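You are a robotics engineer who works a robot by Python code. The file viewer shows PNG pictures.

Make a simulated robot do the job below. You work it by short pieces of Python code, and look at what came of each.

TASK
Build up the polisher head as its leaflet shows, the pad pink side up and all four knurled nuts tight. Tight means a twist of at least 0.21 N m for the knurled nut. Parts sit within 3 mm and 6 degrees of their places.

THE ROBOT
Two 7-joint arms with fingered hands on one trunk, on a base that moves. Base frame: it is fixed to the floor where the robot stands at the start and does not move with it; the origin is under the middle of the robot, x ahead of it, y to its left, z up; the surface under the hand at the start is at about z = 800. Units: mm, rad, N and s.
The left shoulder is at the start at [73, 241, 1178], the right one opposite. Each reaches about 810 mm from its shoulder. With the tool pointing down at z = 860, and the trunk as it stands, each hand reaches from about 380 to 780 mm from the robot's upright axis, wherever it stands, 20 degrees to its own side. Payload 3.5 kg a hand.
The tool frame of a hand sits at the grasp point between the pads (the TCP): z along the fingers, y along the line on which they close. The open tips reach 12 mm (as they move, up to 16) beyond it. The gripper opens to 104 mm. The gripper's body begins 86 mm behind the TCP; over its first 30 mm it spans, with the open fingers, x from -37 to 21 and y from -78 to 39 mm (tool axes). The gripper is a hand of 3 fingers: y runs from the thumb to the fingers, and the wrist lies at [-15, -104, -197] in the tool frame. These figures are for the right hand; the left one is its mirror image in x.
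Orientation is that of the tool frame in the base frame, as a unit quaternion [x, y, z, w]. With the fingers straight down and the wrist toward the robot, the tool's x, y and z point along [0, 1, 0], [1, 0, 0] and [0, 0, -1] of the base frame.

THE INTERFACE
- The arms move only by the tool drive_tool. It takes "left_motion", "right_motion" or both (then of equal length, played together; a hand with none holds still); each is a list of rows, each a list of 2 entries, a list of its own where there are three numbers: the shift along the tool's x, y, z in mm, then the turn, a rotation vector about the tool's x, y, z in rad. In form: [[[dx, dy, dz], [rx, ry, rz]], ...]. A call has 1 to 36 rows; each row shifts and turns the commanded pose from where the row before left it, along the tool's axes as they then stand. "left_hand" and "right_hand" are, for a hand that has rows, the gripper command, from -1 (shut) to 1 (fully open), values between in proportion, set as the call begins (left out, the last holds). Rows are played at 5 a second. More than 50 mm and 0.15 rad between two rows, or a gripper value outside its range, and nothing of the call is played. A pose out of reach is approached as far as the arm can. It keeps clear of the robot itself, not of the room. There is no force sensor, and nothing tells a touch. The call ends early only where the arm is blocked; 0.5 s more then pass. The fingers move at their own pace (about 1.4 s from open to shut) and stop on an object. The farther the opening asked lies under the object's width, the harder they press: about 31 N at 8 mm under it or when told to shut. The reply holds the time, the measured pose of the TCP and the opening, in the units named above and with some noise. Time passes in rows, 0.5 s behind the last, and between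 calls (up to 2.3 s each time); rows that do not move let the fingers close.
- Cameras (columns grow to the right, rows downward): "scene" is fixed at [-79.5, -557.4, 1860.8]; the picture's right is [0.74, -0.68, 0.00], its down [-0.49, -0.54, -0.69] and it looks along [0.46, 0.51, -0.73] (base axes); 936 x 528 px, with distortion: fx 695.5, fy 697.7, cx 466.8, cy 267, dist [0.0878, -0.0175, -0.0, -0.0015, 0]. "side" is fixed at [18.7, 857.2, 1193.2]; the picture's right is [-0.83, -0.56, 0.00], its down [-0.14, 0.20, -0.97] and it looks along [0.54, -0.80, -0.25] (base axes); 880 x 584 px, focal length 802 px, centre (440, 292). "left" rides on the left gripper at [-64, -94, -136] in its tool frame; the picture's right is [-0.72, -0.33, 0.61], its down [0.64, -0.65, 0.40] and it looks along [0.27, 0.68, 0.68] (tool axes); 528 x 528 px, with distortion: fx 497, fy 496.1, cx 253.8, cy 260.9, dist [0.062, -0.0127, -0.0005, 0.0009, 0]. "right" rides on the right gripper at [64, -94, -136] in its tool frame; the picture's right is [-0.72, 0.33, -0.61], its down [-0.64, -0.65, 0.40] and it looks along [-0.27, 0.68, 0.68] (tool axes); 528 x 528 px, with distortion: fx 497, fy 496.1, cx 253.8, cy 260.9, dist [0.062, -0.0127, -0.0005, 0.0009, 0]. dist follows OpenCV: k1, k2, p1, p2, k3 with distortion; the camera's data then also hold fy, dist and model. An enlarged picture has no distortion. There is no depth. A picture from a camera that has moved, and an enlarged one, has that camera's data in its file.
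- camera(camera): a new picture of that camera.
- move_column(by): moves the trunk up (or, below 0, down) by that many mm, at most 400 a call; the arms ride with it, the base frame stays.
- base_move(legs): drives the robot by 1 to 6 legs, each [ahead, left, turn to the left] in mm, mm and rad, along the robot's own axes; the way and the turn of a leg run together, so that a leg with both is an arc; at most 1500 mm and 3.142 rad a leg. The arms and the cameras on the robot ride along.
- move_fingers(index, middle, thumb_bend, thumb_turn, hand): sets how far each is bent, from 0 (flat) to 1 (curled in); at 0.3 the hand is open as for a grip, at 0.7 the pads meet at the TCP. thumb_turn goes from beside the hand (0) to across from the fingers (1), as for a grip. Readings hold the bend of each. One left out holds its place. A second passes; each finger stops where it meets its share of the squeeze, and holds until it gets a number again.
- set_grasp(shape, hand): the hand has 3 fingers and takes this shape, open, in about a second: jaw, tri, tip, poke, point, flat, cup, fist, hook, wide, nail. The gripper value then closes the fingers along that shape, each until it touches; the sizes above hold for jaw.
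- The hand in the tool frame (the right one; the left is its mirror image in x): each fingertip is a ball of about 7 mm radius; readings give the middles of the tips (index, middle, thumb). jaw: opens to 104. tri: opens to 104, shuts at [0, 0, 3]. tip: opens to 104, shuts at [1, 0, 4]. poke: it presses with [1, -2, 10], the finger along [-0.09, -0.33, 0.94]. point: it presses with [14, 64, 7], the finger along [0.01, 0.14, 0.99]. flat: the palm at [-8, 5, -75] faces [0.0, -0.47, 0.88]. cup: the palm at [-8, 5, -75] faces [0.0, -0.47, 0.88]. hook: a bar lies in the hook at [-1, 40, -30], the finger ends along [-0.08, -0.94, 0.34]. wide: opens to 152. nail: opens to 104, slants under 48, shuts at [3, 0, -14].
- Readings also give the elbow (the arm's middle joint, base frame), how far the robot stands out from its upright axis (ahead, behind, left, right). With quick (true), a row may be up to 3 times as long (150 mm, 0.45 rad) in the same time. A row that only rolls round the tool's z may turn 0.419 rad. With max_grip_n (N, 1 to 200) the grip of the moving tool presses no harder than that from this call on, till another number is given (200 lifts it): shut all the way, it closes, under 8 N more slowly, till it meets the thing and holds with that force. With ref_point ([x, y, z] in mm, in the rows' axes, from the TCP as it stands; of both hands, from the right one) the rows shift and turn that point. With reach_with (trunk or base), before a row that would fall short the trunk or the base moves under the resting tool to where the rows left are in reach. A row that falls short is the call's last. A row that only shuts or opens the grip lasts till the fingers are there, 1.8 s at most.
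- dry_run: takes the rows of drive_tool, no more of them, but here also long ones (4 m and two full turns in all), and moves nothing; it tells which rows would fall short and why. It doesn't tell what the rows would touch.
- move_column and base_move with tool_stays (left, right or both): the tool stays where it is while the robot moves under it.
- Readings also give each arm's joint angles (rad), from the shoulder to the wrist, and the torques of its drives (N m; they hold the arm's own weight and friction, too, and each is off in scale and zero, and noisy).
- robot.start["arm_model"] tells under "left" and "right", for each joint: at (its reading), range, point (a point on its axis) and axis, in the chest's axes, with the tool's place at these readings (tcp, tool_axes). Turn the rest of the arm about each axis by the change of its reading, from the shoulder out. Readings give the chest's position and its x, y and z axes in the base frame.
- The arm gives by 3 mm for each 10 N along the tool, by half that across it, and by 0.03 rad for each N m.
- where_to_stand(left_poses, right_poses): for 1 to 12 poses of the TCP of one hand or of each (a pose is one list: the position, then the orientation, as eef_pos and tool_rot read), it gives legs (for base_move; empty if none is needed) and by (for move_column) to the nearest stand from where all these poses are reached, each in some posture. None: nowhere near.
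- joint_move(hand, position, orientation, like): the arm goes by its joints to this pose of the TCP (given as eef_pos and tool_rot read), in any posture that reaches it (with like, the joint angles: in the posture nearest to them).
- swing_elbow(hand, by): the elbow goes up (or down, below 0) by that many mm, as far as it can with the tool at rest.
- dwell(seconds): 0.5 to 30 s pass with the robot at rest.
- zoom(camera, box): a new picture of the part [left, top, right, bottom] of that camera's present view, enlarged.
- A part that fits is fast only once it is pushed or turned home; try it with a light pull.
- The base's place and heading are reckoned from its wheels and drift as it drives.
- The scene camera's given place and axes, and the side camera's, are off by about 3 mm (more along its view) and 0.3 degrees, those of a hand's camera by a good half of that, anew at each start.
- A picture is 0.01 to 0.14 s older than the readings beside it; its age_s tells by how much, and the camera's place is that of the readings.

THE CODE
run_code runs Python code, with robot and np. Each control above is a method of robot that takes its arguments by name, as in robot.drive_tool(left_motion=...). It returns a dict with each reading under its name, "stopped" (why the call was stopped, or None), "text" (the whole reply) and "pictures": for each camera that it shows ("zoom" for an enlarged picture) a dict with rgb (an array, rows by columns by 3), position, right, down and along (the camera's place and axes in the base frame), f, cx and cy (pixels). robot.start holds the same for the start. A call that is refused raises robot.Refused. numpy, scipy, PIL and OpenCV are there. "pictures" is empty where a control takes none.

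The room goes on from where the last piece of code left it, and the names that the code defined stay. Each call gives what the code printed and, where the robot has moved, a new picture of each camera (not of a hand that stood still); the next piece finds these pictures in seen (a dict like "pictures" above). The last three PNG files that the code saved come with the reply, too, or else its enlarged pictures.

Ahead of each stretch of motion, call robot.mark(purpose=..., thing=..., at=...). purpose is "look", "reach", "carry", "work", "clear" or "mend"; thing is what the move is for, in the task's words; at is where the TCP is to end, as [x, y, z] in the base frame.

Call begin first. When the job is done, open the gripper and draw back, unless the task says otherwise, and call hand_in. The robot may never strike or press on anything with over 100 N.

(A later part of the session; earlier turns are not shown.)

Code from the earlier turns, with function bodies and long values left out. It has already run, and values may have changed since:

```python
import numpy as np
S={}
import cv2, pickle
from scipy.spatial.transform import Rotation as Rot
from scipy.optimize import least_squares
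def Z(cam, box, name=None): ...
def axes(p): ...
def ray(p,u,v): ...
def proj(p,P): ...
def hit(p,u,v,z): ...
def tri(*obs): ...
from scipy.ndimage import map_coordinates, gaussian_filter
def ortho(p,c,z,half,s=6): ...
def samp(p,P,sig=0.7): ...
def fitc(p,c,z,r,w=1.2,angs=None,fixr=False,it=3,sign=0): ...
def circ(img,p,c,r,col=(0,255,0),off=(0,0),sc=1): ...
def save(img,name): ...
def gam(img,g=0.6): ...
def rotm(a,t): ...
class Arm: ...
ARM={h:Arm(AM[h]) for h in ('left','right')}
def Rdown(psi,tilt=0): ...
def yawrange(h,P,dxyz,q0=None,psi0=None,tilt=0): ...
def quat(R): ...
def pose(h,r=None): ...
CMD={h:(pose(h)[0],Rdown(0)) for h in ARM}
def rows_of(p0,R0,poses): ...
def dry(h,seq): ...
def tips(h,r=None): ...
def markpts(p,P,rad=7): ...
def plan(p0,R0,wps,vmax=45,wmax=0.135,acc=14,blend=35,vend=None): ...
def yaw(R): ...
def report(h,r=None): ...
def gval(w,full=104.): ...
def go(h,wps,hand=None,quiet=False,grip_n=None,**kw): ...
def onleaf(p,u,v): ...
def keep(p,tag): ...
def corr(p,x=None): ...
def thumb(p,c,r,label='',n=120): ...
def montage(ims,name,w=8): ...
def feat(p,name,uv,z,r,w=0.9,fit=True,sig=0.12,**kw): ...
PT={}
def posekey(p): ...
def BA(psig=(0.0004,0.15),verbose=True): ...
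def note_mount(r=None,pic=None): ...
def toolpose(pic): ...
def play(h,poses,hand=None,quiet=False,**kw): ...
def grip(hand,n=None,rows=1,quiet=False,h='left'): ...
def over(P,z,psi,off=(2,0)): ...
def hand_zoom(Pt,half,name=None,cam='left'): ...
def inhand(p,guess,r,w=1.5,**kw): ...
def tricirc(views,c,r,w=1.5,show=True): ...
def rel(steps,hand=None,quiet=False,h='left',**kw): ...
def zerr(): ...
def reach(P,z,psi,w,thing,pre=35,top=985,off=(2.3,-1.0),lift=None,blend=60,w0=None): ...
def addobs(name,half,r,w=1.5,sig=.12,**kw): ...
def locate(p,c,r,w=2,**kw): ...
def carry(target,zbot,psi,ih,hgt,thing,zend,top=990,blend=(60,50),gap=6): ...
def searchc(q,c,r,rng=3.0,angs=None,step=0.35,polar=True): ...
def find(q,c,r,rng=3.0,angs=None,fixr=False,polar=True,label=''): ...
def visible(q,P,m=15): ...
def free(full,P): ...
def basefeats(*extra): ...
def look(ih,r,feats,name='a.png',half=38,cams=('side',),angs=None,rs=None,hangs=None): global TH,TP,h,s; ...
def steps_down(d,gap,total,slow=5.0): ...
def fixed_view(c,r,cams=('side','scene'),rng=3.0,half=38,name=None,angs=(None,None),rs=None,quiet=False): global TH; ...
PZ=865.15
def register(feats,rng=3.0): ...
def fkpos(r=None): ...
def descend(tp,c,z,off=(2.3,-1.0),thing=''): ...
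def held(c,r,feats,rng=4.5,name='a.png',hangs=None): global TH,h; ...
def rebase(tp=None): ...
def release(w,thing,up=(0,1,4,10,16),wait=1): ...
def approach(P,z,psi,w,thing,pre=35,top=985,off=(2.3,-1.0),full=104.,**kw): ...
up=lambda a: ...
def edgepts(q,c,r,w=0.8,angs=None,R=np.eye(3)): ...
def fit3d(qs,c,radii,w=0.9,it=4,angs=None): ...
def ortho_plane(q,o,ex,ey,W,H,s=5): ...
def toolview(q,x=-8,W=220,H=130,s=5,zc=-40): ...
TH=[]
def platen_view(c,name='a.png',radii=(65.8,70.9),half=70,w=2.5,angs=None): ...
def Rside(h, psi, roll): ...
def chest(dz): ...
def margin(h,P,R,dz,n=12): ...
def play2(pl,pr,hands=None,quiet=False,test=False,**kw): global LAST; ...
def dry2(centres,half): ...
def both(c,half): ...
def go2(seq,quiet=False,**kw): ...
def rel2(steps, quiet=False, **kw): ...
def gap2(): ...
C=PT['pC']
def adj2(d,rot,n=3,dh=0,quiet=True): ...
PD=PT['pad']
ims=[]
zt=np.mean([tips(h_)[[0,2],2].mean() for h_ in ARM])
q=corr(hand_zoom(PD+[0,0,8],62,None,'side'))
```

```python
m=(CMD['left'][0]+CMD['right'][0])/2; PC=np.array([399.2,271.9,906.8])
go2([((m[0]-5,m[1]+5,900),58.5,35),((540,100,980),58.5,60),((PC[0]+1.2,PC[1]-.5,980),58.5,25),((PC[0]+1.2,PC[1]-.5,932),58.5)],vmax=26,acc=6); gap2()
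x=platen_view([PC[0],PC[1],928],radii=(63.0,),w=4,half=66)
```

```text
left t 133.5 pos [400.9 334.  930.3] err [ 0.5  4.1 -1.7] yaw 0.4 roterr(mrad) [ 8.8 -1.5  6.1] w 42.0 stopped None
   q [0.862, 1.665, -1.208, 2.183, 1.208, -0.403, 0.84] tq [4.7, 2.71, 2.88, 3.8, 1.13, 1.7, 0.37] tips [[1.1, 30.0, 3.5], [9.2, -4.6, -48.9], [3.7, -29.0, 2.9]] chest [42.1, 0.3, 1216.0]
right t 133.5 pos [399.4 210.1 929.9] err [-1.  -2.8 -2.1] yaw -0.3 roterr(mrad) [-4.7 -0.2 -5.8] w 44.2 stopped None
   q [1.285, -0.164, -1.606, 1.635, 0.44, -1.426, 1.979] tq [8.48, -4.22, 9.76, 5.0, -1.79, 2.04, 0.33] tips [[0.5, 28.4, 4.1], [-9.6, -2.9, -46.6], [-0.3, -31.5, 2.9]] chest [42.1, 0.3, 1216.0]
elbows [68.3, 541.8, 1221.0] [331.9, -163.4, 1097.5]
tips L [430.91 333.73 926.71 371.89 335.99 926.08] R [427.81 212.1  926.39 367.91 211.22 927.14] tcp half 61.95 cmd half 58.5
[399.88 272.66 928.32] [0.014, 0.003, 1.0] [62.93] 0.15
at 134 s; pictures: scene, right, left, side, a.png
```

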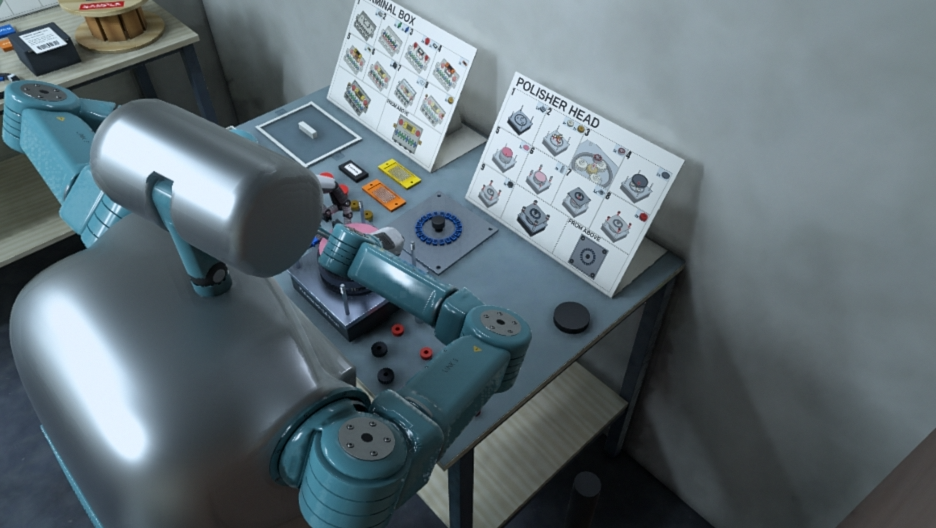

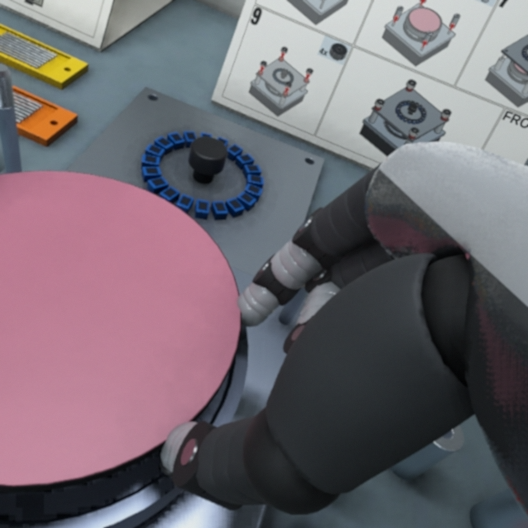

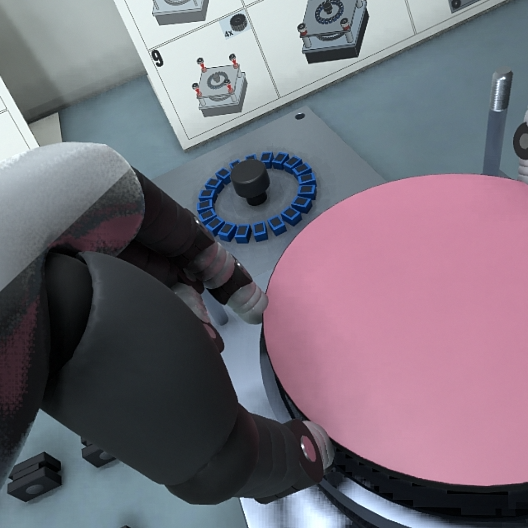

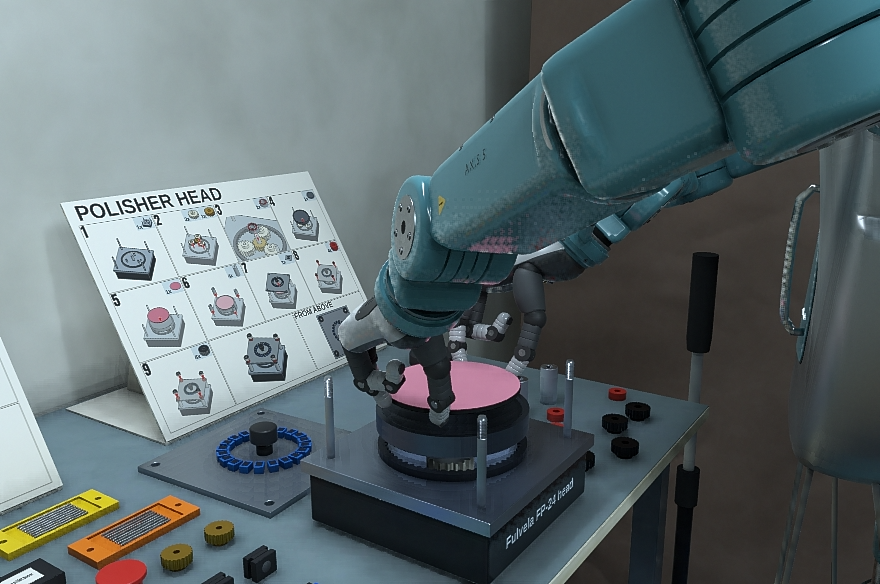

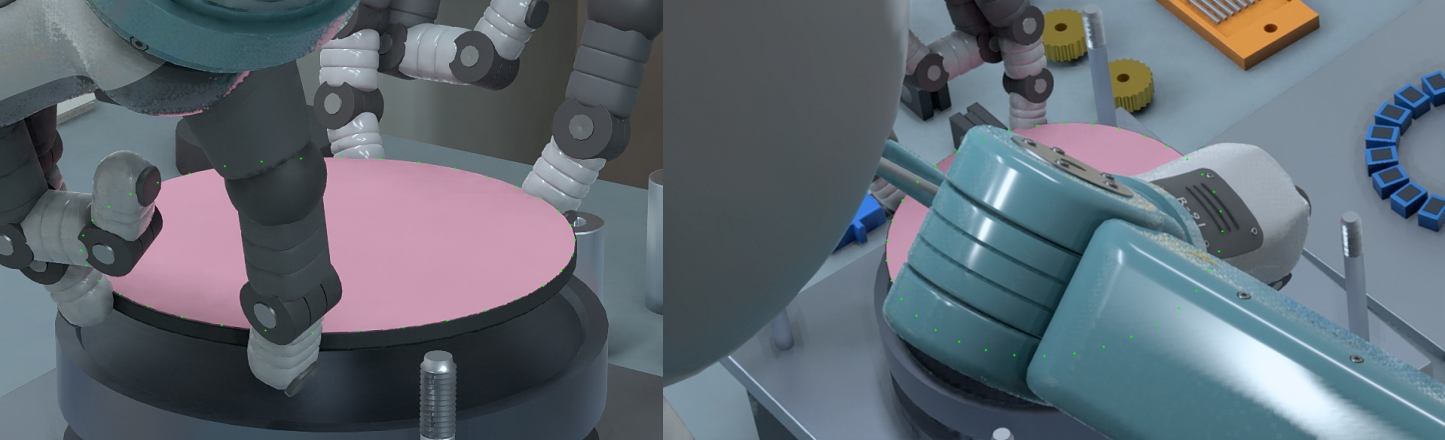

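```python
adj2([-0.7,-0.6,-10.7],[0,-0.01,0],n=4)
x=platen_view([PC[0],PC[1],917.7],radii=(63.0,),w=2,half=66,name='b.png')
d=PC-x[0]; print(d)
if np.linalg.norm(d[:2])<1.3:
    robot.mark(purpose='clear',thing='pad',at=[399,345,935])
    rel2([(d[0]*.5,d[1]*.5,-0.3,2),(0,0,-0.7,6),(0,0,0,6),(0,0,6,2),(0,0,10,0)],quiet=True)
    x=platen_view([PC[0],PC[1],907],radii=(63.0,),w=2,half=66)
```

```text
[399.41 272.26 919.02] [-0.001, 0.004, 1.0] [62.85] 0.12
[ -0.21  -0.36 -12.22]
[399.89 272.32 909.17] [-0.001, -0.002, 1.0] [62.98] 0.13
at 136 s; pictures: scene, right, left, side, b.png, a.png
```

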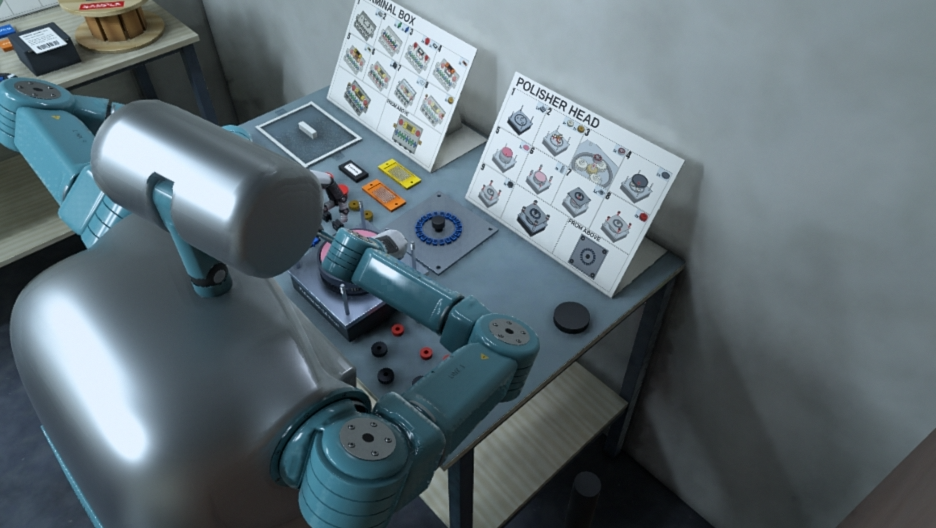

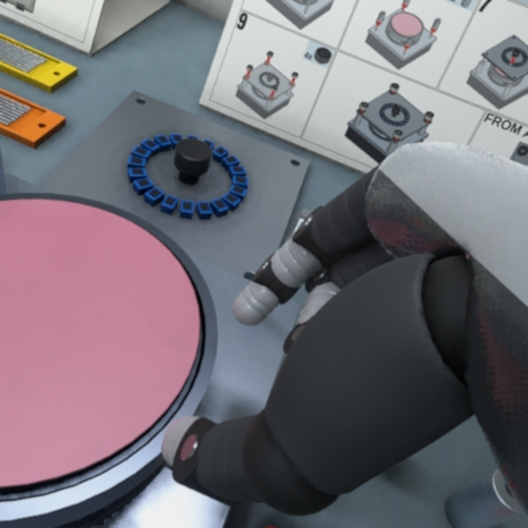

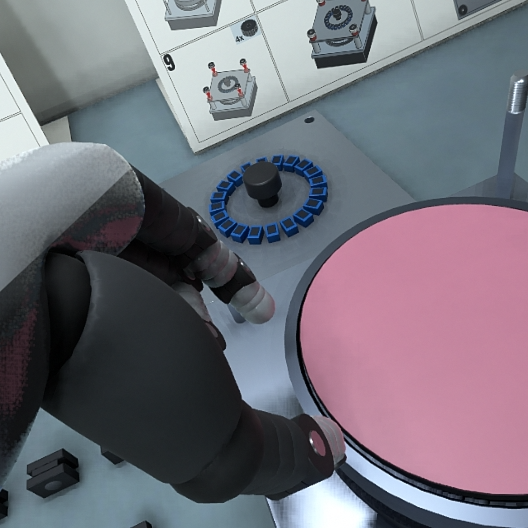

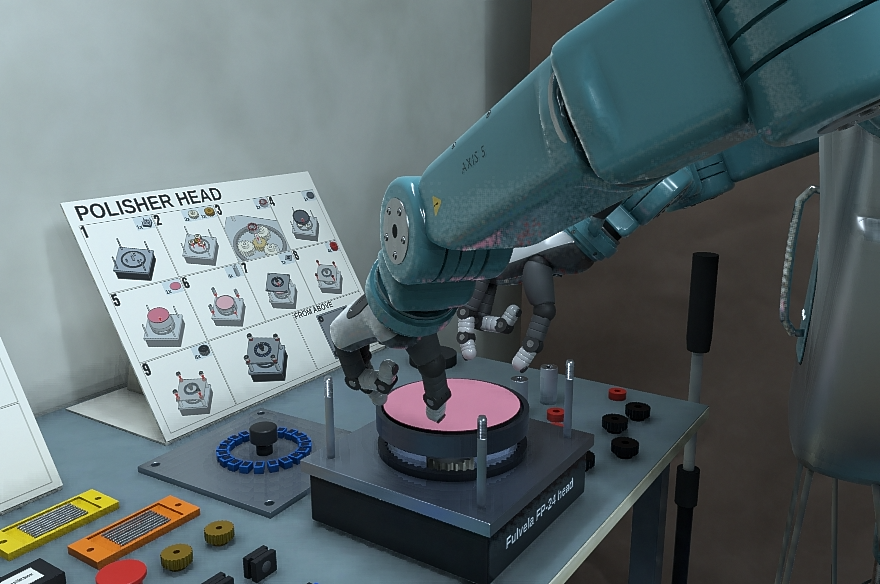

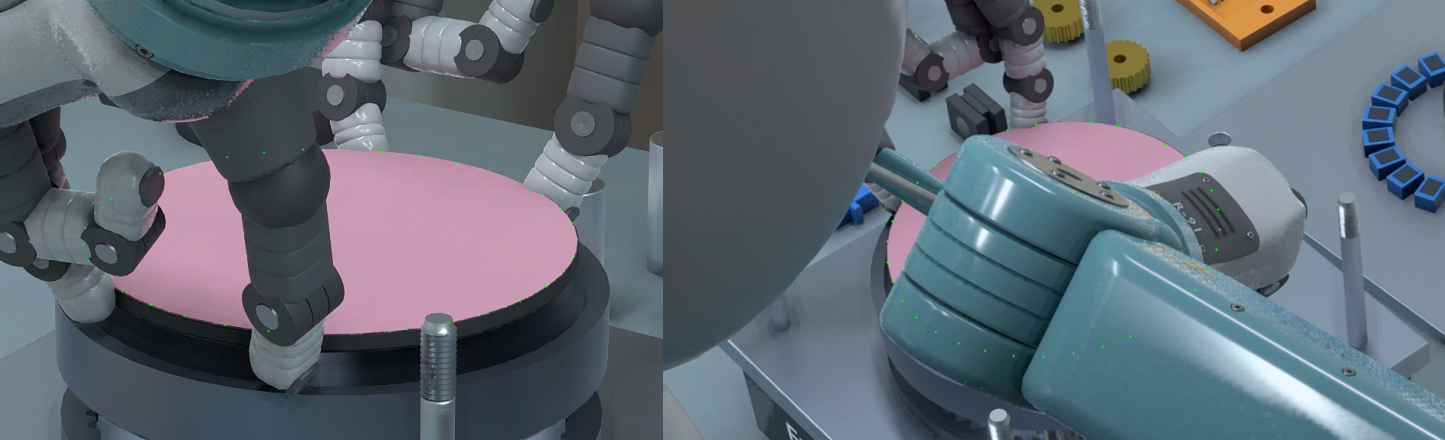

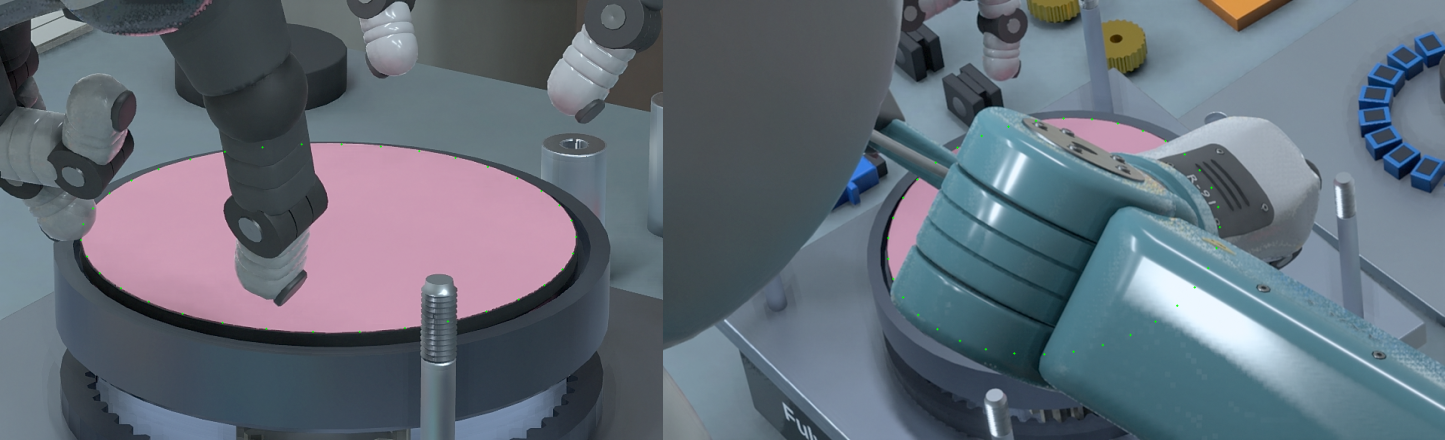

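```python
P0=np.array([654.31,107.58,819.83])
def profile(q,c,az,rs,z):
    out=0
    for a in np.radians(az+np.arange(-6,7,2)):
        out=out+samp(q,np.stack([c[0]+rs*np.cos(a),c[1]+rs*np.sin(a),np.full(len(rs),z)],1),0.5).mean(1)
    return out/7
for nm,q in (('side',corr(S['s5'])),('scene',corr(S['pp'])),('left',corr(S['l6']))):
    v=P0-q['position']; az=np.degrees(np.arctan2(v[1],v[0])); rs=np.arange(52,73,0.1); I=profile(q,P0,az,rs,P0[2]); g=abs(np.gradient(I))
    pk=[i for i in range(1,len(g)-1) if g[i]>g[i-1] and g[i]>=g[i+1] and g[i]>.25*g.max()]
    print(nm,'tan elev',round(-v[2]/(np.hypot(*v[:2])+64),3),'edges',rs[pk].round(1))
q=corr(S['s1']); v=PD-q['position']; az=np.degrees(np.arctan2(v[1],v[0]))+180+20; zs=np.arange(810,823,.1)
I=samp(q,np.stack([np.full(len(zs),PD[0]+63*np.cos(np.radians(az))),np.full(len(zs),PD[1]+63*np.sin(np.radians(az))),zs],1),.5).mean(1); g=abs(np.gradient(I))
print('pad edges',[zs[i].round(1) for i in range(1,len(g)-1) if g[i]>g[i-1] and g[i]>=g[i+1] and g[i]>.1*g.max()])
for k in ('sp1','sp2','sp3','sp4','c1','c2','c3','c4','n1','n2','n3','n4','sFL','sFR','sNR','sNL','hFL','hFR','hNR','hNL'): print(k,PT[k],end='; ')
```

```text
side tan elev 0.357 edges [57.2 65.8 70.6]
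scene tan elev 0.986 edges [62.1 65.9 71. ]
left tan elev 0.727 edges [60.8 65.6 70.6 71.5 71.8]
pad edges [np.float64(810.9), np.float64(815.2), np.float64(820.0)]
sp1 [441.01 134.21 847.3 ]; sp2 [469.57  89.47 847.31]; sp3 [456.29  35.74 847.27]; sp4 [445.72 -23.61 847.31]; c1 [389.46 139.61 809.28]; c2 [393.67  61.08 809.28]; c3 [413.52  19.4  809.28]; c4 [377.5  -86.25 809.27]; n1 [333.63 124.36 815.25]; n2 [305.99  69.59 815.26]; n3 [340.38  13.91 815.25]; n4 [331.27 -35.94 815.25]; sFL [478.82 352.27 943.36]; sFR [479.16 192.38 943.36]; sNR [319.09 192.15 943.36]; sNL [318.74 352.05 943.36]; hFL [704.48 378.69 806.16]; hFR [713.66 219.03 806.15]; hNR [554.01 209.73 806.15]; hNL [544.81 369.6  806.15];
at 136 s; pictures: none, as the robot has not moved
```

```python
SP1=PT['sp1']; robot.mark(purpose='reach',thing='spacer 1',at=[SP1[0],SP1[1],842])
pL,pR=CMD['left'][0],CMD['right'][0]
pr=plan(*CMD['right'],[((pR[0],pR[1]-10,990),CMD['right'][1],35),((470,-150,1040),Rside('right',0,10),80),((470,-380,1060),Rdown(0))])
pl=plan(*CMD['left'],[((pL[0],pL[1],995),CMD['left'][1],35),((SP1[0],SP1[1]-1.5,995),Rdown(0),45),((SP1[0],SP1[1]-1.5,930),Rdown(0))],vmax=24,acc=6)
t=play2(pl,pr,test=True); print(len(pl),len(pr),t)
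if 'short' not in t:
    play2(pl,pr)
    r=robot.move_column(by=75,tool_stays='left'); LAST=r
    r=robot.set_grasp(shape='jaw',hand='left'); LAST=r; report('left'); print(r['trunk travel left (down, up)'])
    rebase(); CMD['right']=(pose('right')[0],Rdown(0))
    for k,ps in [('sFL',0),('sFR',0),('sNL',0),('sNL',-30),('sNR',-30),('sNR',-60)]:
        print(k,ps,dry('left',[((SP1[0],SP1[1],1010),Rdown(0)),(np.r_[PT[k][:2],1010],Rdown(ps)),(np.r_[PT[k][:2],908],Rdown(ps))])['text'].split('\n')[0])
```

```text
18 17 every row is in reach
left fingertips at the last pose, as now bent (base frame): [[470.0, 132.0, 925.0], [437.0, 141.0, 976.0], [411.0, 132.0, 926.0]]
right fingertips at the last pose, as now bent (base frame): [[498.0, -379.0, 1055.0], [466.0, -388.0, 1106.0], [440.0, -378.0, 1057.0]]
left t 140.4 pos [440.2 131.8 928.3] err [-0.81 -0.91 -1.7 ] yaw 0.0 roterr(mrad) [0. 0. 0.] w 42.7 stopped None
   q [1.138, 0.719, -1.302, 2.253, 0.539, -1.63, 1.374] tq [10.07, 1.31, 2.78, 1.43, -0.7, 0.31, 0.01] tips [[-0.1, 29.3, 4.4], [8.7, -3.3, -47.5], [1.0, -29.7, 2.2]] chest [43.9, -0.4, 1215.6]
right t 140.4 pos [ 465.4 -380.2 1059.9] err [-4.6 -0.2 -0.1] yaw 0.2 roterr(mrad) [-1.4 -4.2  4.2] w 44.4 stopped None
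   q [1.491, 1.452, -1.203, 2.093, 1.239, -1.213, 0.681] tq [5.46, 1.66, 8.16, 1.56, -0.59, 0.45, 0.03] tips [[0.5, 28.4, 4.1], [-9.6, -2.9, -46.6], [0.6, -28.2, 1.7]] chest [43.9, -0.4, 1215.6]
elbows [273.0, 415.3, 1090.5] [124.5, -536.6, 1211.5]
left t 143.2 pos [440.8 132.1 928.2] err [-0.21 -0.61 -1.8 ] yaw 0.0 roterr(mrad) [0. 0. 0.] w 101.5 stopped None
   q [1.005, 0.698, -1.417, 2.072, 0.389, -1.428, 1.388] tq [10.55, 1.05, 2.7, 1.96, -0.64, 0.25, 0.1] tips [[-6.2, 57.6, 3.6], [11.2, 54.9, 5.5], [0.1, -58.9, 2.1]] chest [25.3, 0.3, 1289.2]
[-385.0, 369.0]
sFL 0 every row is in reach
sFR 0 every row is in reach
sNL 0 left hand would fall short: row 2 (row 2: joint 4 at its end (1 is at the shoulder); short by 76.0 mm and 0.0 rad; another posture of the arm reaches the last pose; with reach_with the robot looks for a place from which the rows are in reach)
sNL -30 every row is in reach
sNR -30 left hand would fall short: row 2, 3 (row 2: joint 4 at its end (1 is at the shoulder); short by 40.0 mm and 0.157 rad; another posture of the arm reaches the last pose; with reach_with the robot looks for a place from which the rows are in reach)
sNR -60 every row is in reach
at 143 s; pictures: scene, right, left, side
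```

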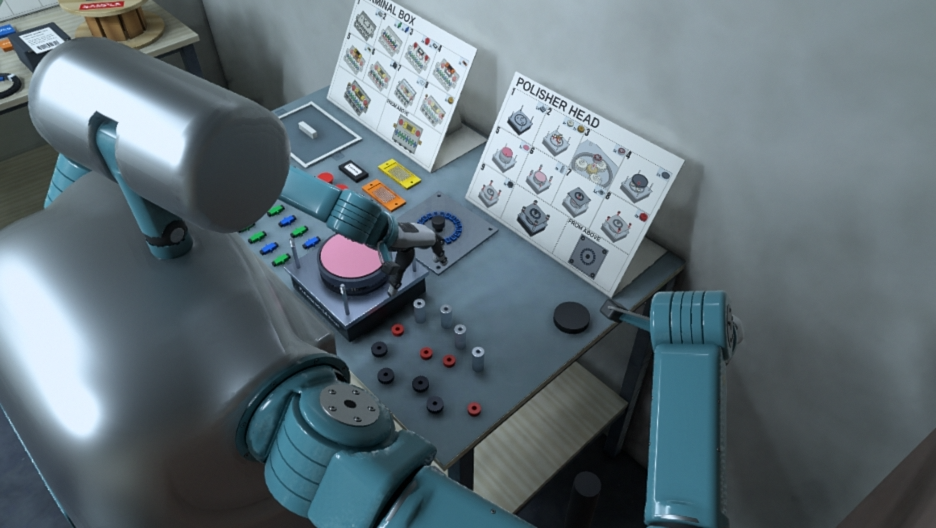

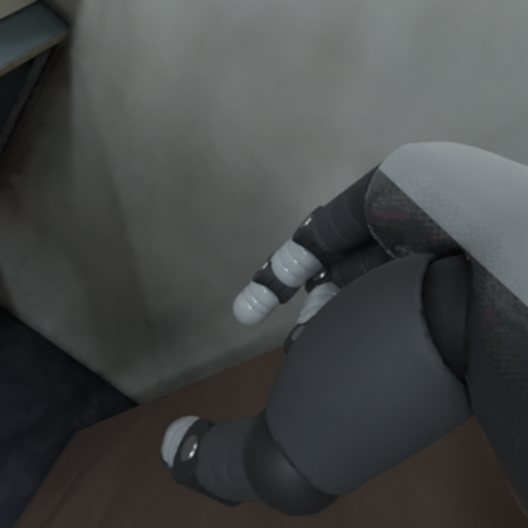

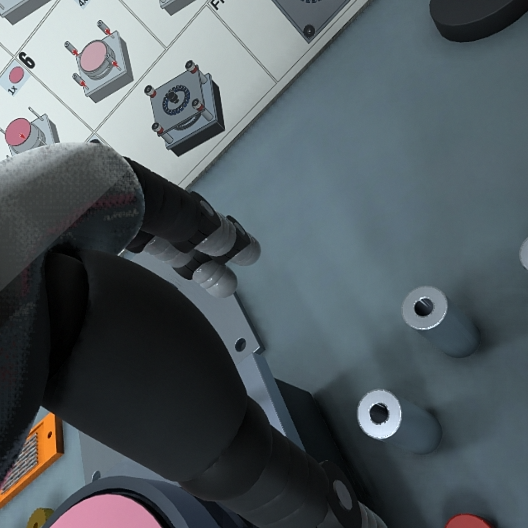

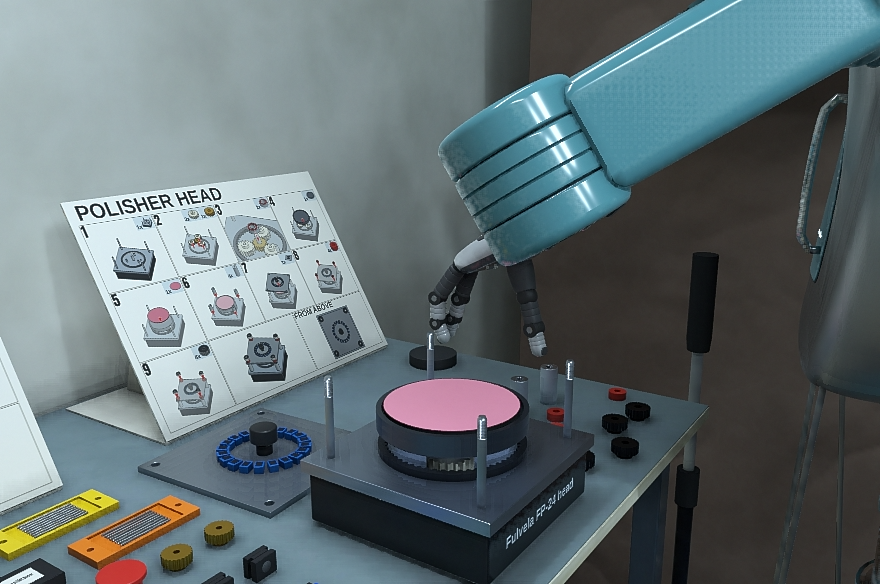

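```python
def descend(tp,c,z,off=(2.3,-1.0),thing='',hand=None,**kw):
    R=CMD['left'][1]; want=np.array([c[0],c[1],z])-R@np.array([off[0],off[1],0]); d=want-tp
    print('descend by',d); CMD['left']=(np.array(tp,float),R); q=want
    robot.mark(purpose='reach',thing=thing,at=q.tolist())
    go('left',[(q+[0,0,min(20,-d[2]*.6)],R,8),(q,R)],hand=hand,quiet=True,**{**dict(acc=9,vend=6),**kw})
def regtool(feats,P):
    global TH
    TH=[]; t=register(feats); return toolpose(hand_zoom(P,40))[0]+t
SPF={k:(PT[k],10.9,1) for k in ('sp1','sp2','sp3','sp4')}
tp=regtool({'sp1':SPF['sp1'],'sp2':SPF['sp2'],'hNR':(PT['hNR'],4.9,1)},SP1); print(tp,pose('left')[0])
descend(tp,SP1,842.0,off=(1.8,-1.0),thing='spacer 1',hand=gval(38),vmax=18)
r=grip(-1,12,rows=4)
IH=held(SP1,10.9,{'sp2':SPF['sp2']})
```

```text
register [-0.22 -0.22 -0.69] [('sp1', 0.15, 0.13), ('sp2', 0.18, 0.08), ('hNR', 0.25, 0.11)]
[441.18 132.58 928.03] [440.8 132.1 928.2]
descend by [  0.83  -0.18 -86.03]
left t 146.9 pos [441.9 132.8 843.1] err [-0.11  0.39  1.1 ] yaw 0.0 roterr(mrad) [0. 0. 0.] w 15.0 stopped None
   q [0.873, 0.641, -1.491, 1.855, 0.218, -1.236, 1.433] tq [10.35, 1.36, 2.52, 2.29, -0.56, 0.19, 0.1] tips [[-5.8, 13.0, 4.0], [11.1, 14.5, 2.9], [0.1, -15.2, 3.7]] chest [25.4, 0.6, 1289.0]
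register [-0.22 -0.17 -0.23] [('sp2', 0.03, 0.06)]
held [442.93 135.01 847.3 ] 10.48 0.15 tool [441.82 132.62 842.01] err [-0.19  0.21  0.01] inhand [ 2.38  1.11 -5.29]
at 147 s; pictures: scene, left, side, a.png
```

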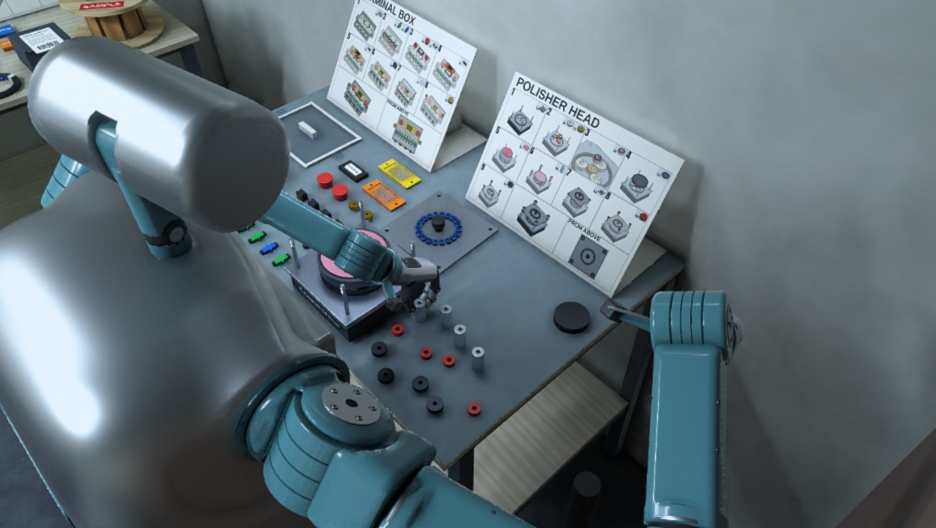

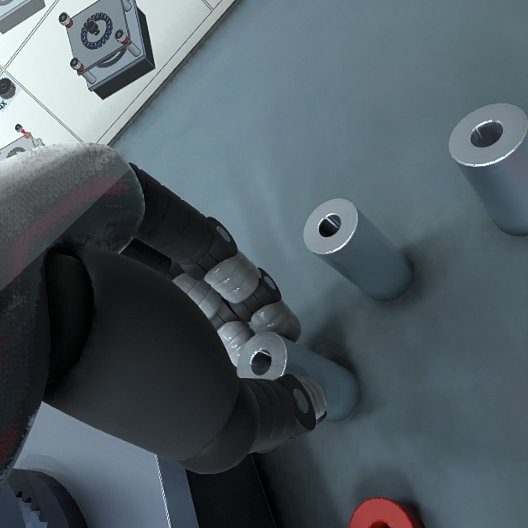

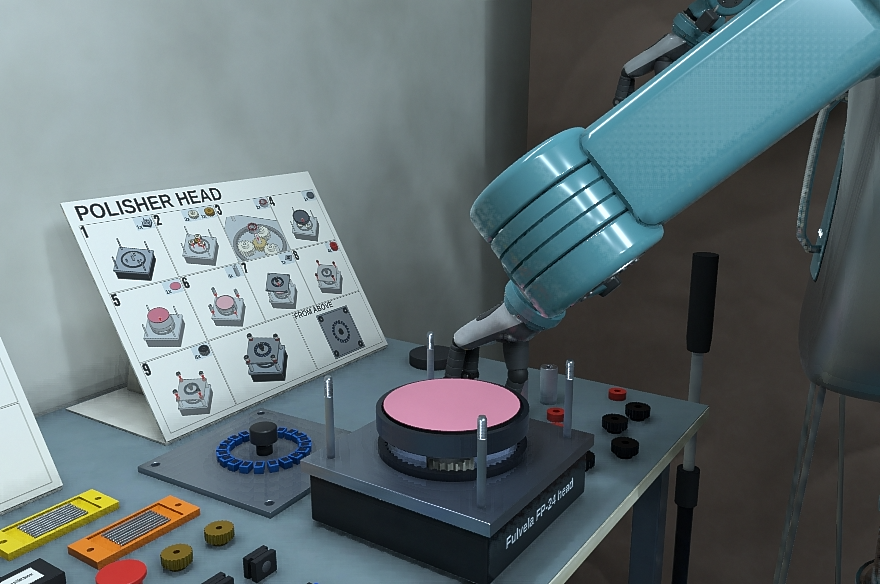

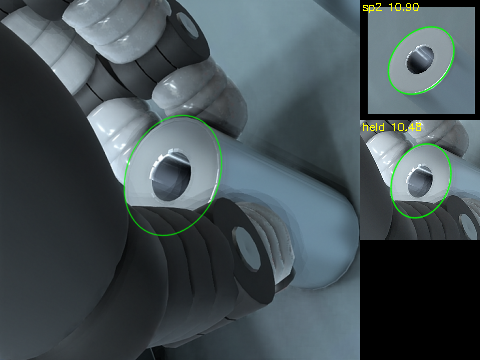

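```python
def cyl_curves(q,b,n,r,H,parts):
    """points and outward directions on the outline of a cylinder; b = bottom centre"""
    v=b+n*H/2-q['position']; e1=np.cross(v,n); e1/=np.linalg.norm(e1); e2=np.cross(n,e1)   # e2 points away from the camera
    if e2@v<0: e2=-e2
    P=[];N=[];K=[]
    for k,(lo,hi) in parts.items():
        if k=='side':
            for sg in (-1,1):
                t=np.arange(lo,hi,0.8); P.append(b+np.outer(t,n)+sg*r*e1); N.append(np.tile(sg*e1,(len(t),1))); K+=[k+str(sg)]*len(t)
        else:
            a=np.radians(np.arange(lo,hi,4)); U=np.outer(np.sin(a),e1)-np.outer(np.cos(a),e2); P.append(b+(n*H if k=='top' else 0)+r*U); N.append(U); K+=[k]*len(a)
    return np.vstack(P),np.vstack(N),np.array(K)
def cylfit(qs,b,r,H,parts,w=2.5,it=7,n0=(0,0),tsig=0.06):
    x=np.r_[b,n0]; nof=lambda x:np.r_[x[3:5],np.sqrt(1-x[3]**2-x[4]**2)]
    for k in range(it):
        data=[]
        for q,pt in zip(qs,parts):
            P,N,K=cyl_curves(q,x[:3],nof(x),r,H,pt); uv=proj(q,P); Hh,W=q['rgb'].shape[:2]
            v=P-q['position']; dist=np.linalg.norm(v,axis=1); v/=dist[:,None]
            T=np.where(np.char.startswith(K,'side')[:,None],nof(x),np.cross(nof(x),N)); Nn=np.cross(v,T); Nn/=np.linalg.norm(Nn,axis=1)[:,None]; Nn*=np.sign((Nn*N).sum(1))[:,None]
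            ts=np.linspace(-w,w,61); G=np.linalg.norm(np.gradient(samp(q,P[:,None]+Nn[:,None]*ts[None,:,None],0.9),axis=1),axis=2)
            G=gaussian_filter(np.sqrt(G),(1.5,0))*np.exp(-(ts/w)**2*.35); j=G.argmax(1); wt=np.clip(G.max(1)/np.median(G.max(1)),0,1.2)*visible(q,P,3)
            data.append((q,pt,P+Nn*ts[j][:,None],Nn,wt))
        def f(x):
            out=[wt*((cyl_curves(q,x[:3],nof(x),r,H,pt)[0]-E)*Nn).sum(1) for q,pt,E,Nn,wt in data]
            return np.r_[np.concatenate(out),(x[3:5]-n0)/tsig*.05]
        s_=least_squares(f,x,loss='cauchy',f_scale=max(0.12,w*.12)); x=s_.x; w=max(w*.72,.6)
    return x[:3],nof(x),np.median(abs(s_.fun))
def cyl_view(b,r,H,parts,name='a.png',half=None,cams=('side','scene'),below=10,**kw):
    half=half or H/2+22; qs=[corr(hand_zoom(np.array(b)+[0,0,H/2-below/2],half,None,cm)) for cm in cams]
    b,n,res=cylfit(qs,np.array(b,float),r,H,parts,**kw); print('bottom',b,'tilt deg',np.degrees(n[:2]).round(1),'res',round(res,2)); ims=[]
    for q,pt in zip(qs,parts):
        img=gam(q['rgb'],.75).copy(); uv=proj(q,cyl_curves(q,b,n,r,H,pt)[0])
        for u in uv[::2]: cv2.circle(img,tuple(np.round((u-.5)*16).astype(int)),10,(0,255,0),-1,cv2.LINE_AA,4)
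        c0=proj(q,b+n*(H/2-below/2)); hp=int(min(half*q['f']/((b-q['position'])@axes(q)[2])*1.05,img.shape[0]/2))
        ims.append(cv2.resize(cv2.getRectSubPix(img,(2*hp,2*hp),tuple(c0.astype(float))),(440,440),interpolation=cv2.INTER_AREA if hp>220 else cv2.INTER_CUBIC))
    if name: save(np.hstack(ims),name)
    return b,n
SPP=[{'side':(1,28),'bottom':(-80,80),'top':(-180,180)}]*2
IH=np.array([2.3,0.8,-5.3])
carry(PT['sFL'],PT['sFL'][2],0,IH,48,'spacer 1',908,top=1012,gap=7,blend=(45,22))
g=pose('left')[0]+CMD['left'][1]@IH-[0,0,48]
b,n=cyl_view(g,11.0,48,SPP); print('to stud',PT['sFL']-b)
```

```text
left t 149.7 pos [477.4 352.  993. ] err [-0.62  2.03 -0.06] yaw 0.0 roterr(mrad) [0. 0. 0.] w 13.4 stopped None
   q [1.042, 1.279, -1.208, 1.993, 0.848, -0.979, 0.876] tq [8.87, 3.8, 3.93, 0.61, -0.51, 0.56, 0.13] tips [[-7.0, 11.9, 4.0], [11.1, 14.5, 2.9], [0.3, -15.4, 3.1]] chest [25.5, 0.7, 1289.2]
bottom [476.28 353.8  950.57] tilt deg [1.5 0.4] res 0.05
to stud [ 2.54 -1.53 -7.21]
at 150 s; pictures: scene, left, side, a.png
```

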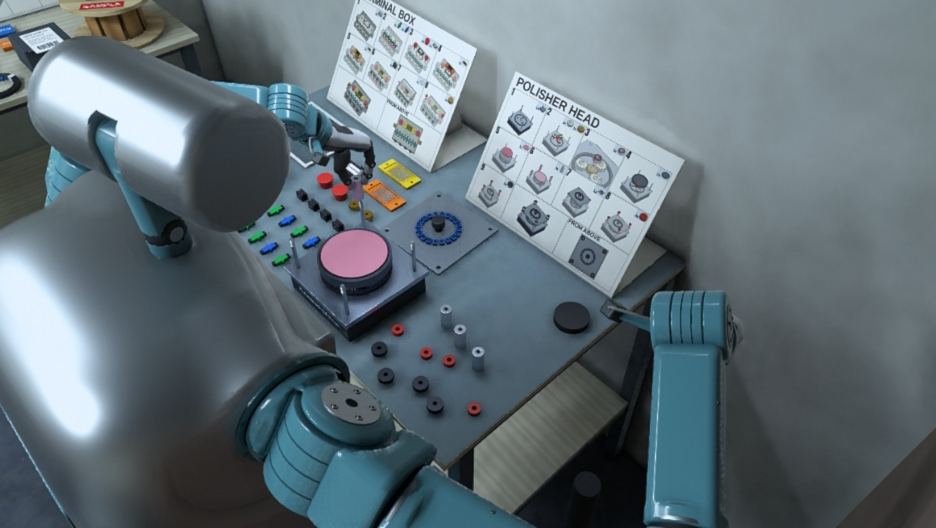

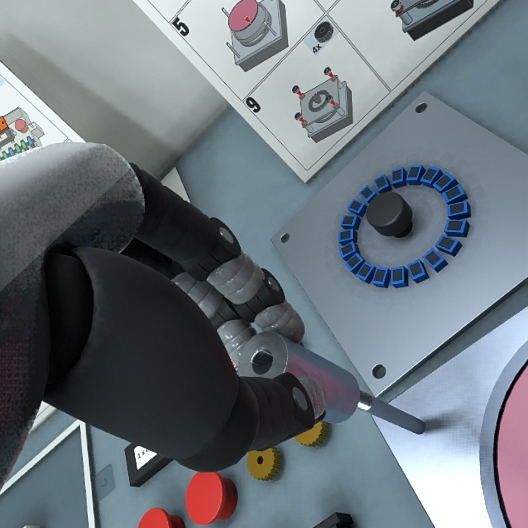

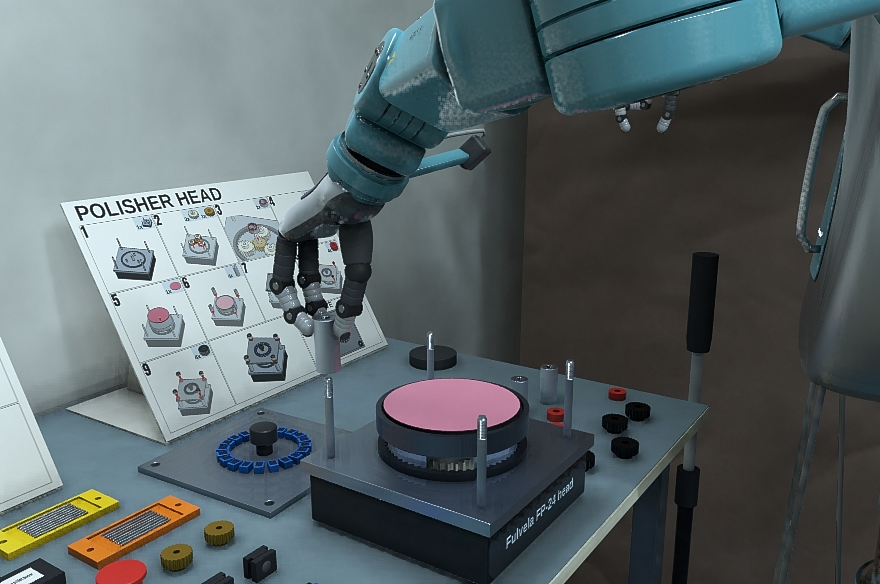

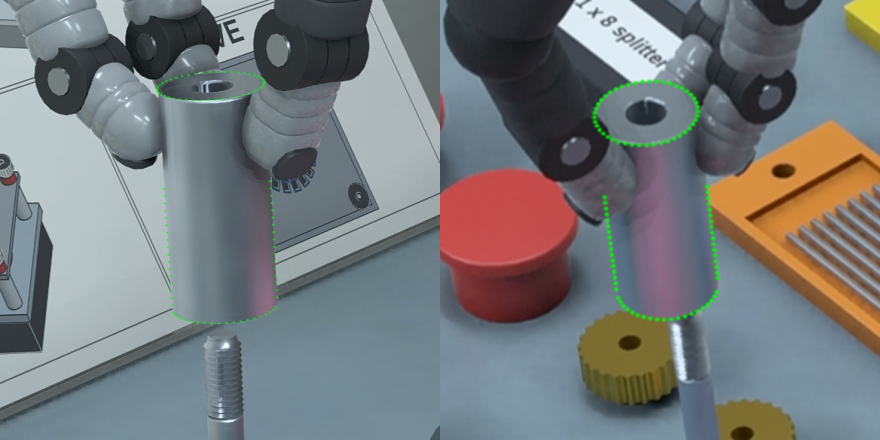

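```python
def fix(b,n,target,dz,nrows=2,tilt=True):
    p,R=CMD['left']; rot=np.cross(n,[0,0,1.]) if tilt else np.zeros(3); d=np.r_[(target-b)[:2],dz]; out=[]
    for k in range(1,nrows+1):
        t=k/nrows; t=t*(2-t); Rr=Rot.from_rotvec(rot*t).as_matrix(); out.append((b+Rr@(p-b)+d*t,Rr@R))
    play('left',out,quiet=True); return b+d
def slide(b,target,zseat,left=1.0,fast=14.):
    d=target-b; gap=b[2]-target[2]; total=b[2]-zseat-left
    st=[(d[0],d[1],-max(gap-2.5,0.3))]; z=-st[0][2]
    while z<min(gap+4,total)-1e-6: k=min(2.2,total-z); st.append((0,0,-k)); z+=k
    rest=total-z; N=1
    while rest>0.2:
        k=np.arange(1,N+1); v=np.minimum(fast,np.minimum(2+3*k,3.5*(N+1-k)-1.5))
        if v.sum()>=rest: st+=[(0,0,-x) for x in v*rest/v.sum()]; break
        N+=1
    rel(st,quiet=True); return b[2]-total
def spacer_on(k,b,n):
    rebase(); T=PT[k]
    b=fix(b,n,T,-(b[2]-T[2]-3.5)); b,n=cyl_view(b,11.0,48,SPP,w=1.5); print('to stud',T-b)
    assert np.linalg.norm((T-b)[:2])<1.5
    z=slide(b,T,PZ,left=1.2); report('left')
    assert zerr()<3.5
    return z
def spacer_check(k,name='b.png'):
    return fixed_view(np.r_[PT[k][:2],PZ+48],10.9,name=name,rng=2.0)
spacer_on('sFL',b,n)
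release(36,'spacer 1',up=(0,2,8,16),wait=1)
approach(PT['sp2'],842,0,38,'spacer 2',pre=35,top=985,off=(1.8,-1),lift=20)
spacer_check('sFL')
tp=regtool({k:SPF[k] for k in('sp2','sp3')},PT['sp2']); print(tp)
```

```text
bottom [479.54 351.02 946.43] tilt deg [0.1 0.1] res 0.06
to stud [-0.72  1.25 -3.08]
left t 153.3 pos [477.9 349.7 910.9] err [-0.26 -1.53  2.05] yaw -0.0 roterr(mrad) [-1.   4.1  0. ] w 11.8 stopped None
   q [0.918, 1.194, -1.312, 1.866, 0.599, -0.805, 1.021] tq [8.88, 5.0, 3.48, 1.2, -0.48, 0.58, 0.11] tips [[-7.0, 11.9, 4.0], [11.1, 14.5, 2.9], [-1.3, -15.5, 2.7]] chest [25.4, 0.7, 1289.2]
left t 158.8 pos [473.6  83.5 877.4] err [ 3.03 -4.17  0.4 ] yaw -0.3 roterr(mrad) [ 1.4 -1.4 -5.7] w 37.8 stopped None
   q [0.955, 0.482, -1.442, 1.761, 0.305, -1.321, 1.37] tq [11.14, 0.38, 2.69, 2.37, -0.62, 0.32, 0.09] tips [[-6.4, 25.1, 4.5], [11.9, 25.5, 3.9], [0.2, -26.3, 2.0]] chest [24.3, -0.6, 1291.7]
part [479.87 351.57 913.38] res [0.59 0.59]
register [1.47 1.21 0.1 ] [('sp2', 0.47, 0.14), ('sp3', 0.35, 0.08)]
[474.29  83.31 877.32]
at 159 s; pictures: scene, left, side, a.png, b.png
```

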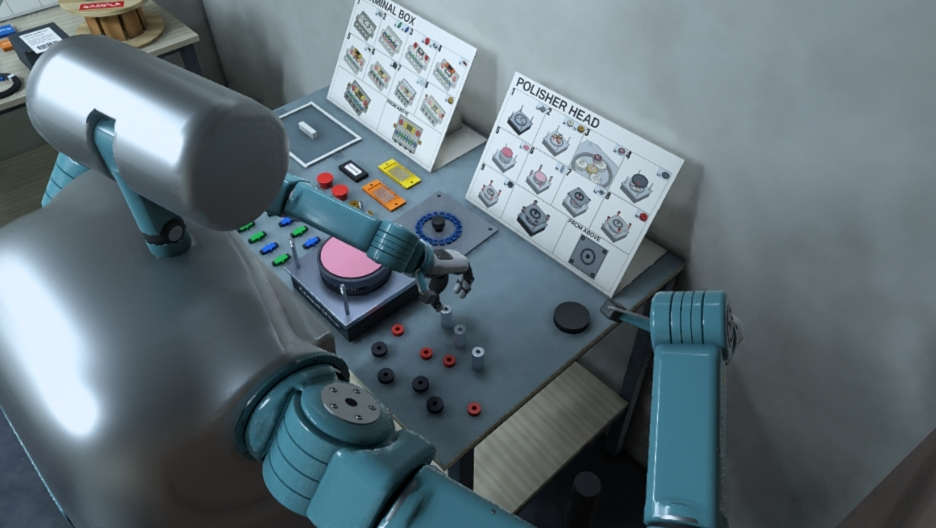

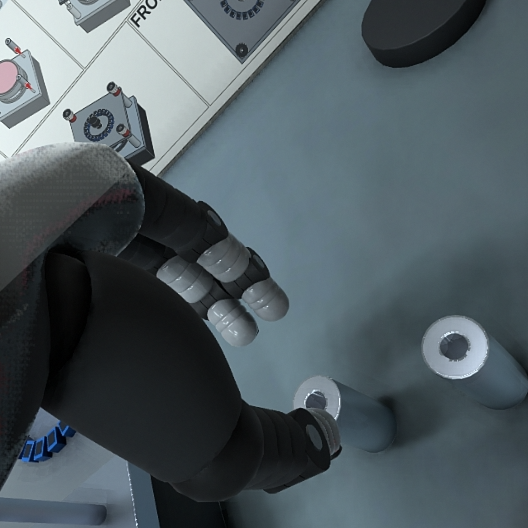

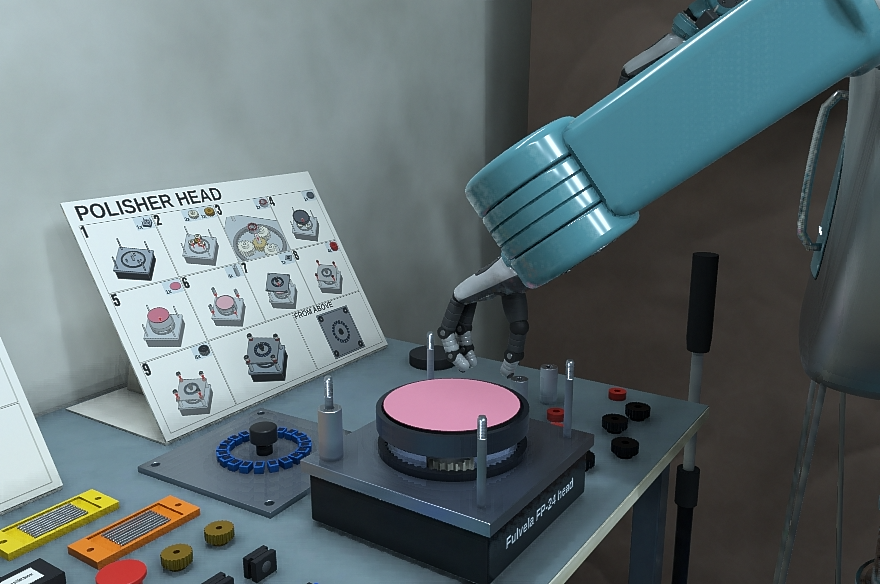

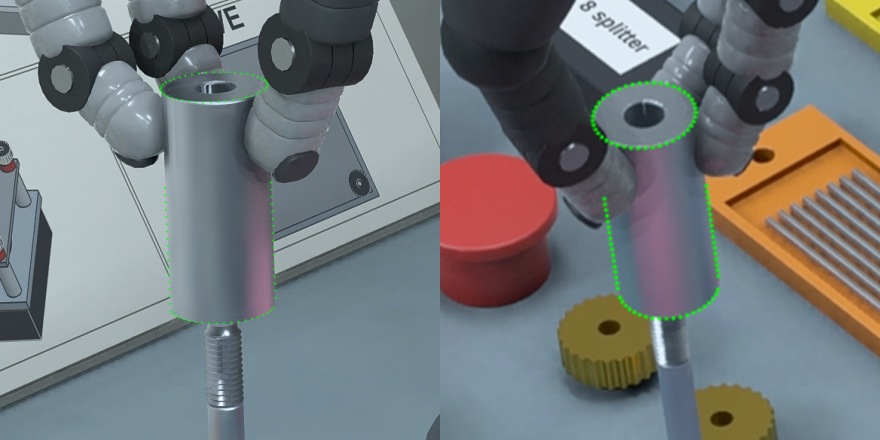

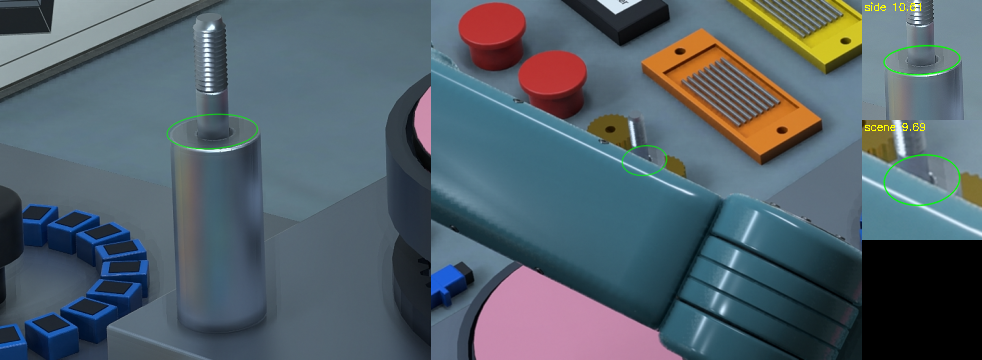

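```python
def carry(target,zbot,psi,ih,hgt,thing,zend,top=990,blend=(60,50),gap=6,via=None):
    q,R=over(target,zbot+gap+hgt+ih[2],psi,ih); p0,R0=CMD['left']
    top=max(top,q[2]+10)
    wps=[((p0[0],p0[1],top),R0,blend[0])]+(via or [])+[((q[0],q[1],top),R,blend[1]),(q,R)]
    d=dry('left',[w[:2] for w in wps]+[((q[0],q[1],zend),R)])
    if 'short' in d['text']: print(d['text']); raise RuntimeError('short')
    robot.mark(purpose='carry',thing=thing,at=[q[0],q[1],zend]); P=plan(*CMD['left'],wps,vend=6); play('left',P+[P[-1]])
def pick_spacer(k,tp,nxt):
    global IH
    tp=tp+0.35*np.r_[(CMD['left'][0]-tp)[:2],0]      # part of the overshoot goes by itself
    descend(tp,PT[k],842.0,off=(1.8,-0.3),thing='spacer '+k[-1])
    r=grip(-1,12,rows=4); IH=held(PT[k],10.9,{x:SPF[x] for x in nxt},name='c.png')
    assert 9<r['left_gripper_width']<20
pick_spacer('sp2',tp,['sp3'])
carry(PT['sNL'],PT['sNL'][2],-35,IH,48,'spacer 2',908,top=1010,gap=7,blend=(45,20))
g=pose('left')[0]+CMD['left'][1]@IH-[0,0,48]
b,n=cyl_view(g,11.0,48,SPP); print('to stud',PT['sNL']-b)
```

```text
descend by [ -3.12   2.83 -35.32]
left t 162.0 pos [466.7  88.3 841.9] err [-3.17  0.63 -0.1 ] yaw -0.2 roterr(mrad) [ 1.4 -1.4 -2.8] w 12.4 stopped None
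   q [0.911, 0.478, -1.485, 1.695, 0.248, -1.241, 1.407] tq [11.67, -0.21, 2.93, 2.31, -0.7, 0.29, 0.08] tips [[-7.1, 7.2, 3.8], [10.5, 11.5, 4.3], [0.2, -18.0, 3.4]] chest [24.4, -0.5, 1291.4]
register [ 0.45 -0.84  0.21] [('sp3', 0.08, 0.08)]
held [466.53  92.07 847.31] 10.66 0.12 tool [468.2   88.78 842.79] err [-1.67  1.11  0.79] inhand [ 3.29 -1.68 -4.52]
left t 165.6 pos [319.1 347.6 993.5] err [ 0.87 -0.79 -0.34] yaw -35.0 roterr(mrad) [ 2.7 -0.9  0.5] w 10.6 stopped None
   q [0.941, 1.778, -1.365, 2.328, 1.304, -0.489, 0.028] tq [3.83, 4.76, 3.1, 0.33, 0.26, 0.66, 0.02] tips [[-7.1, 7.2, 3.8], [10.5, 11.5, 4.3], [-0.9, -17.4, 2.5]] chest [25.6, -1.5, 1289.7]
bottom [318.16 351.82 949.62] tilt deg [ 0.7 -0. ] res 0.05
to stud [ 0.58  0.22 -6.26]
at 166 s; pictures: scene, left, side, c.png, a.png
```

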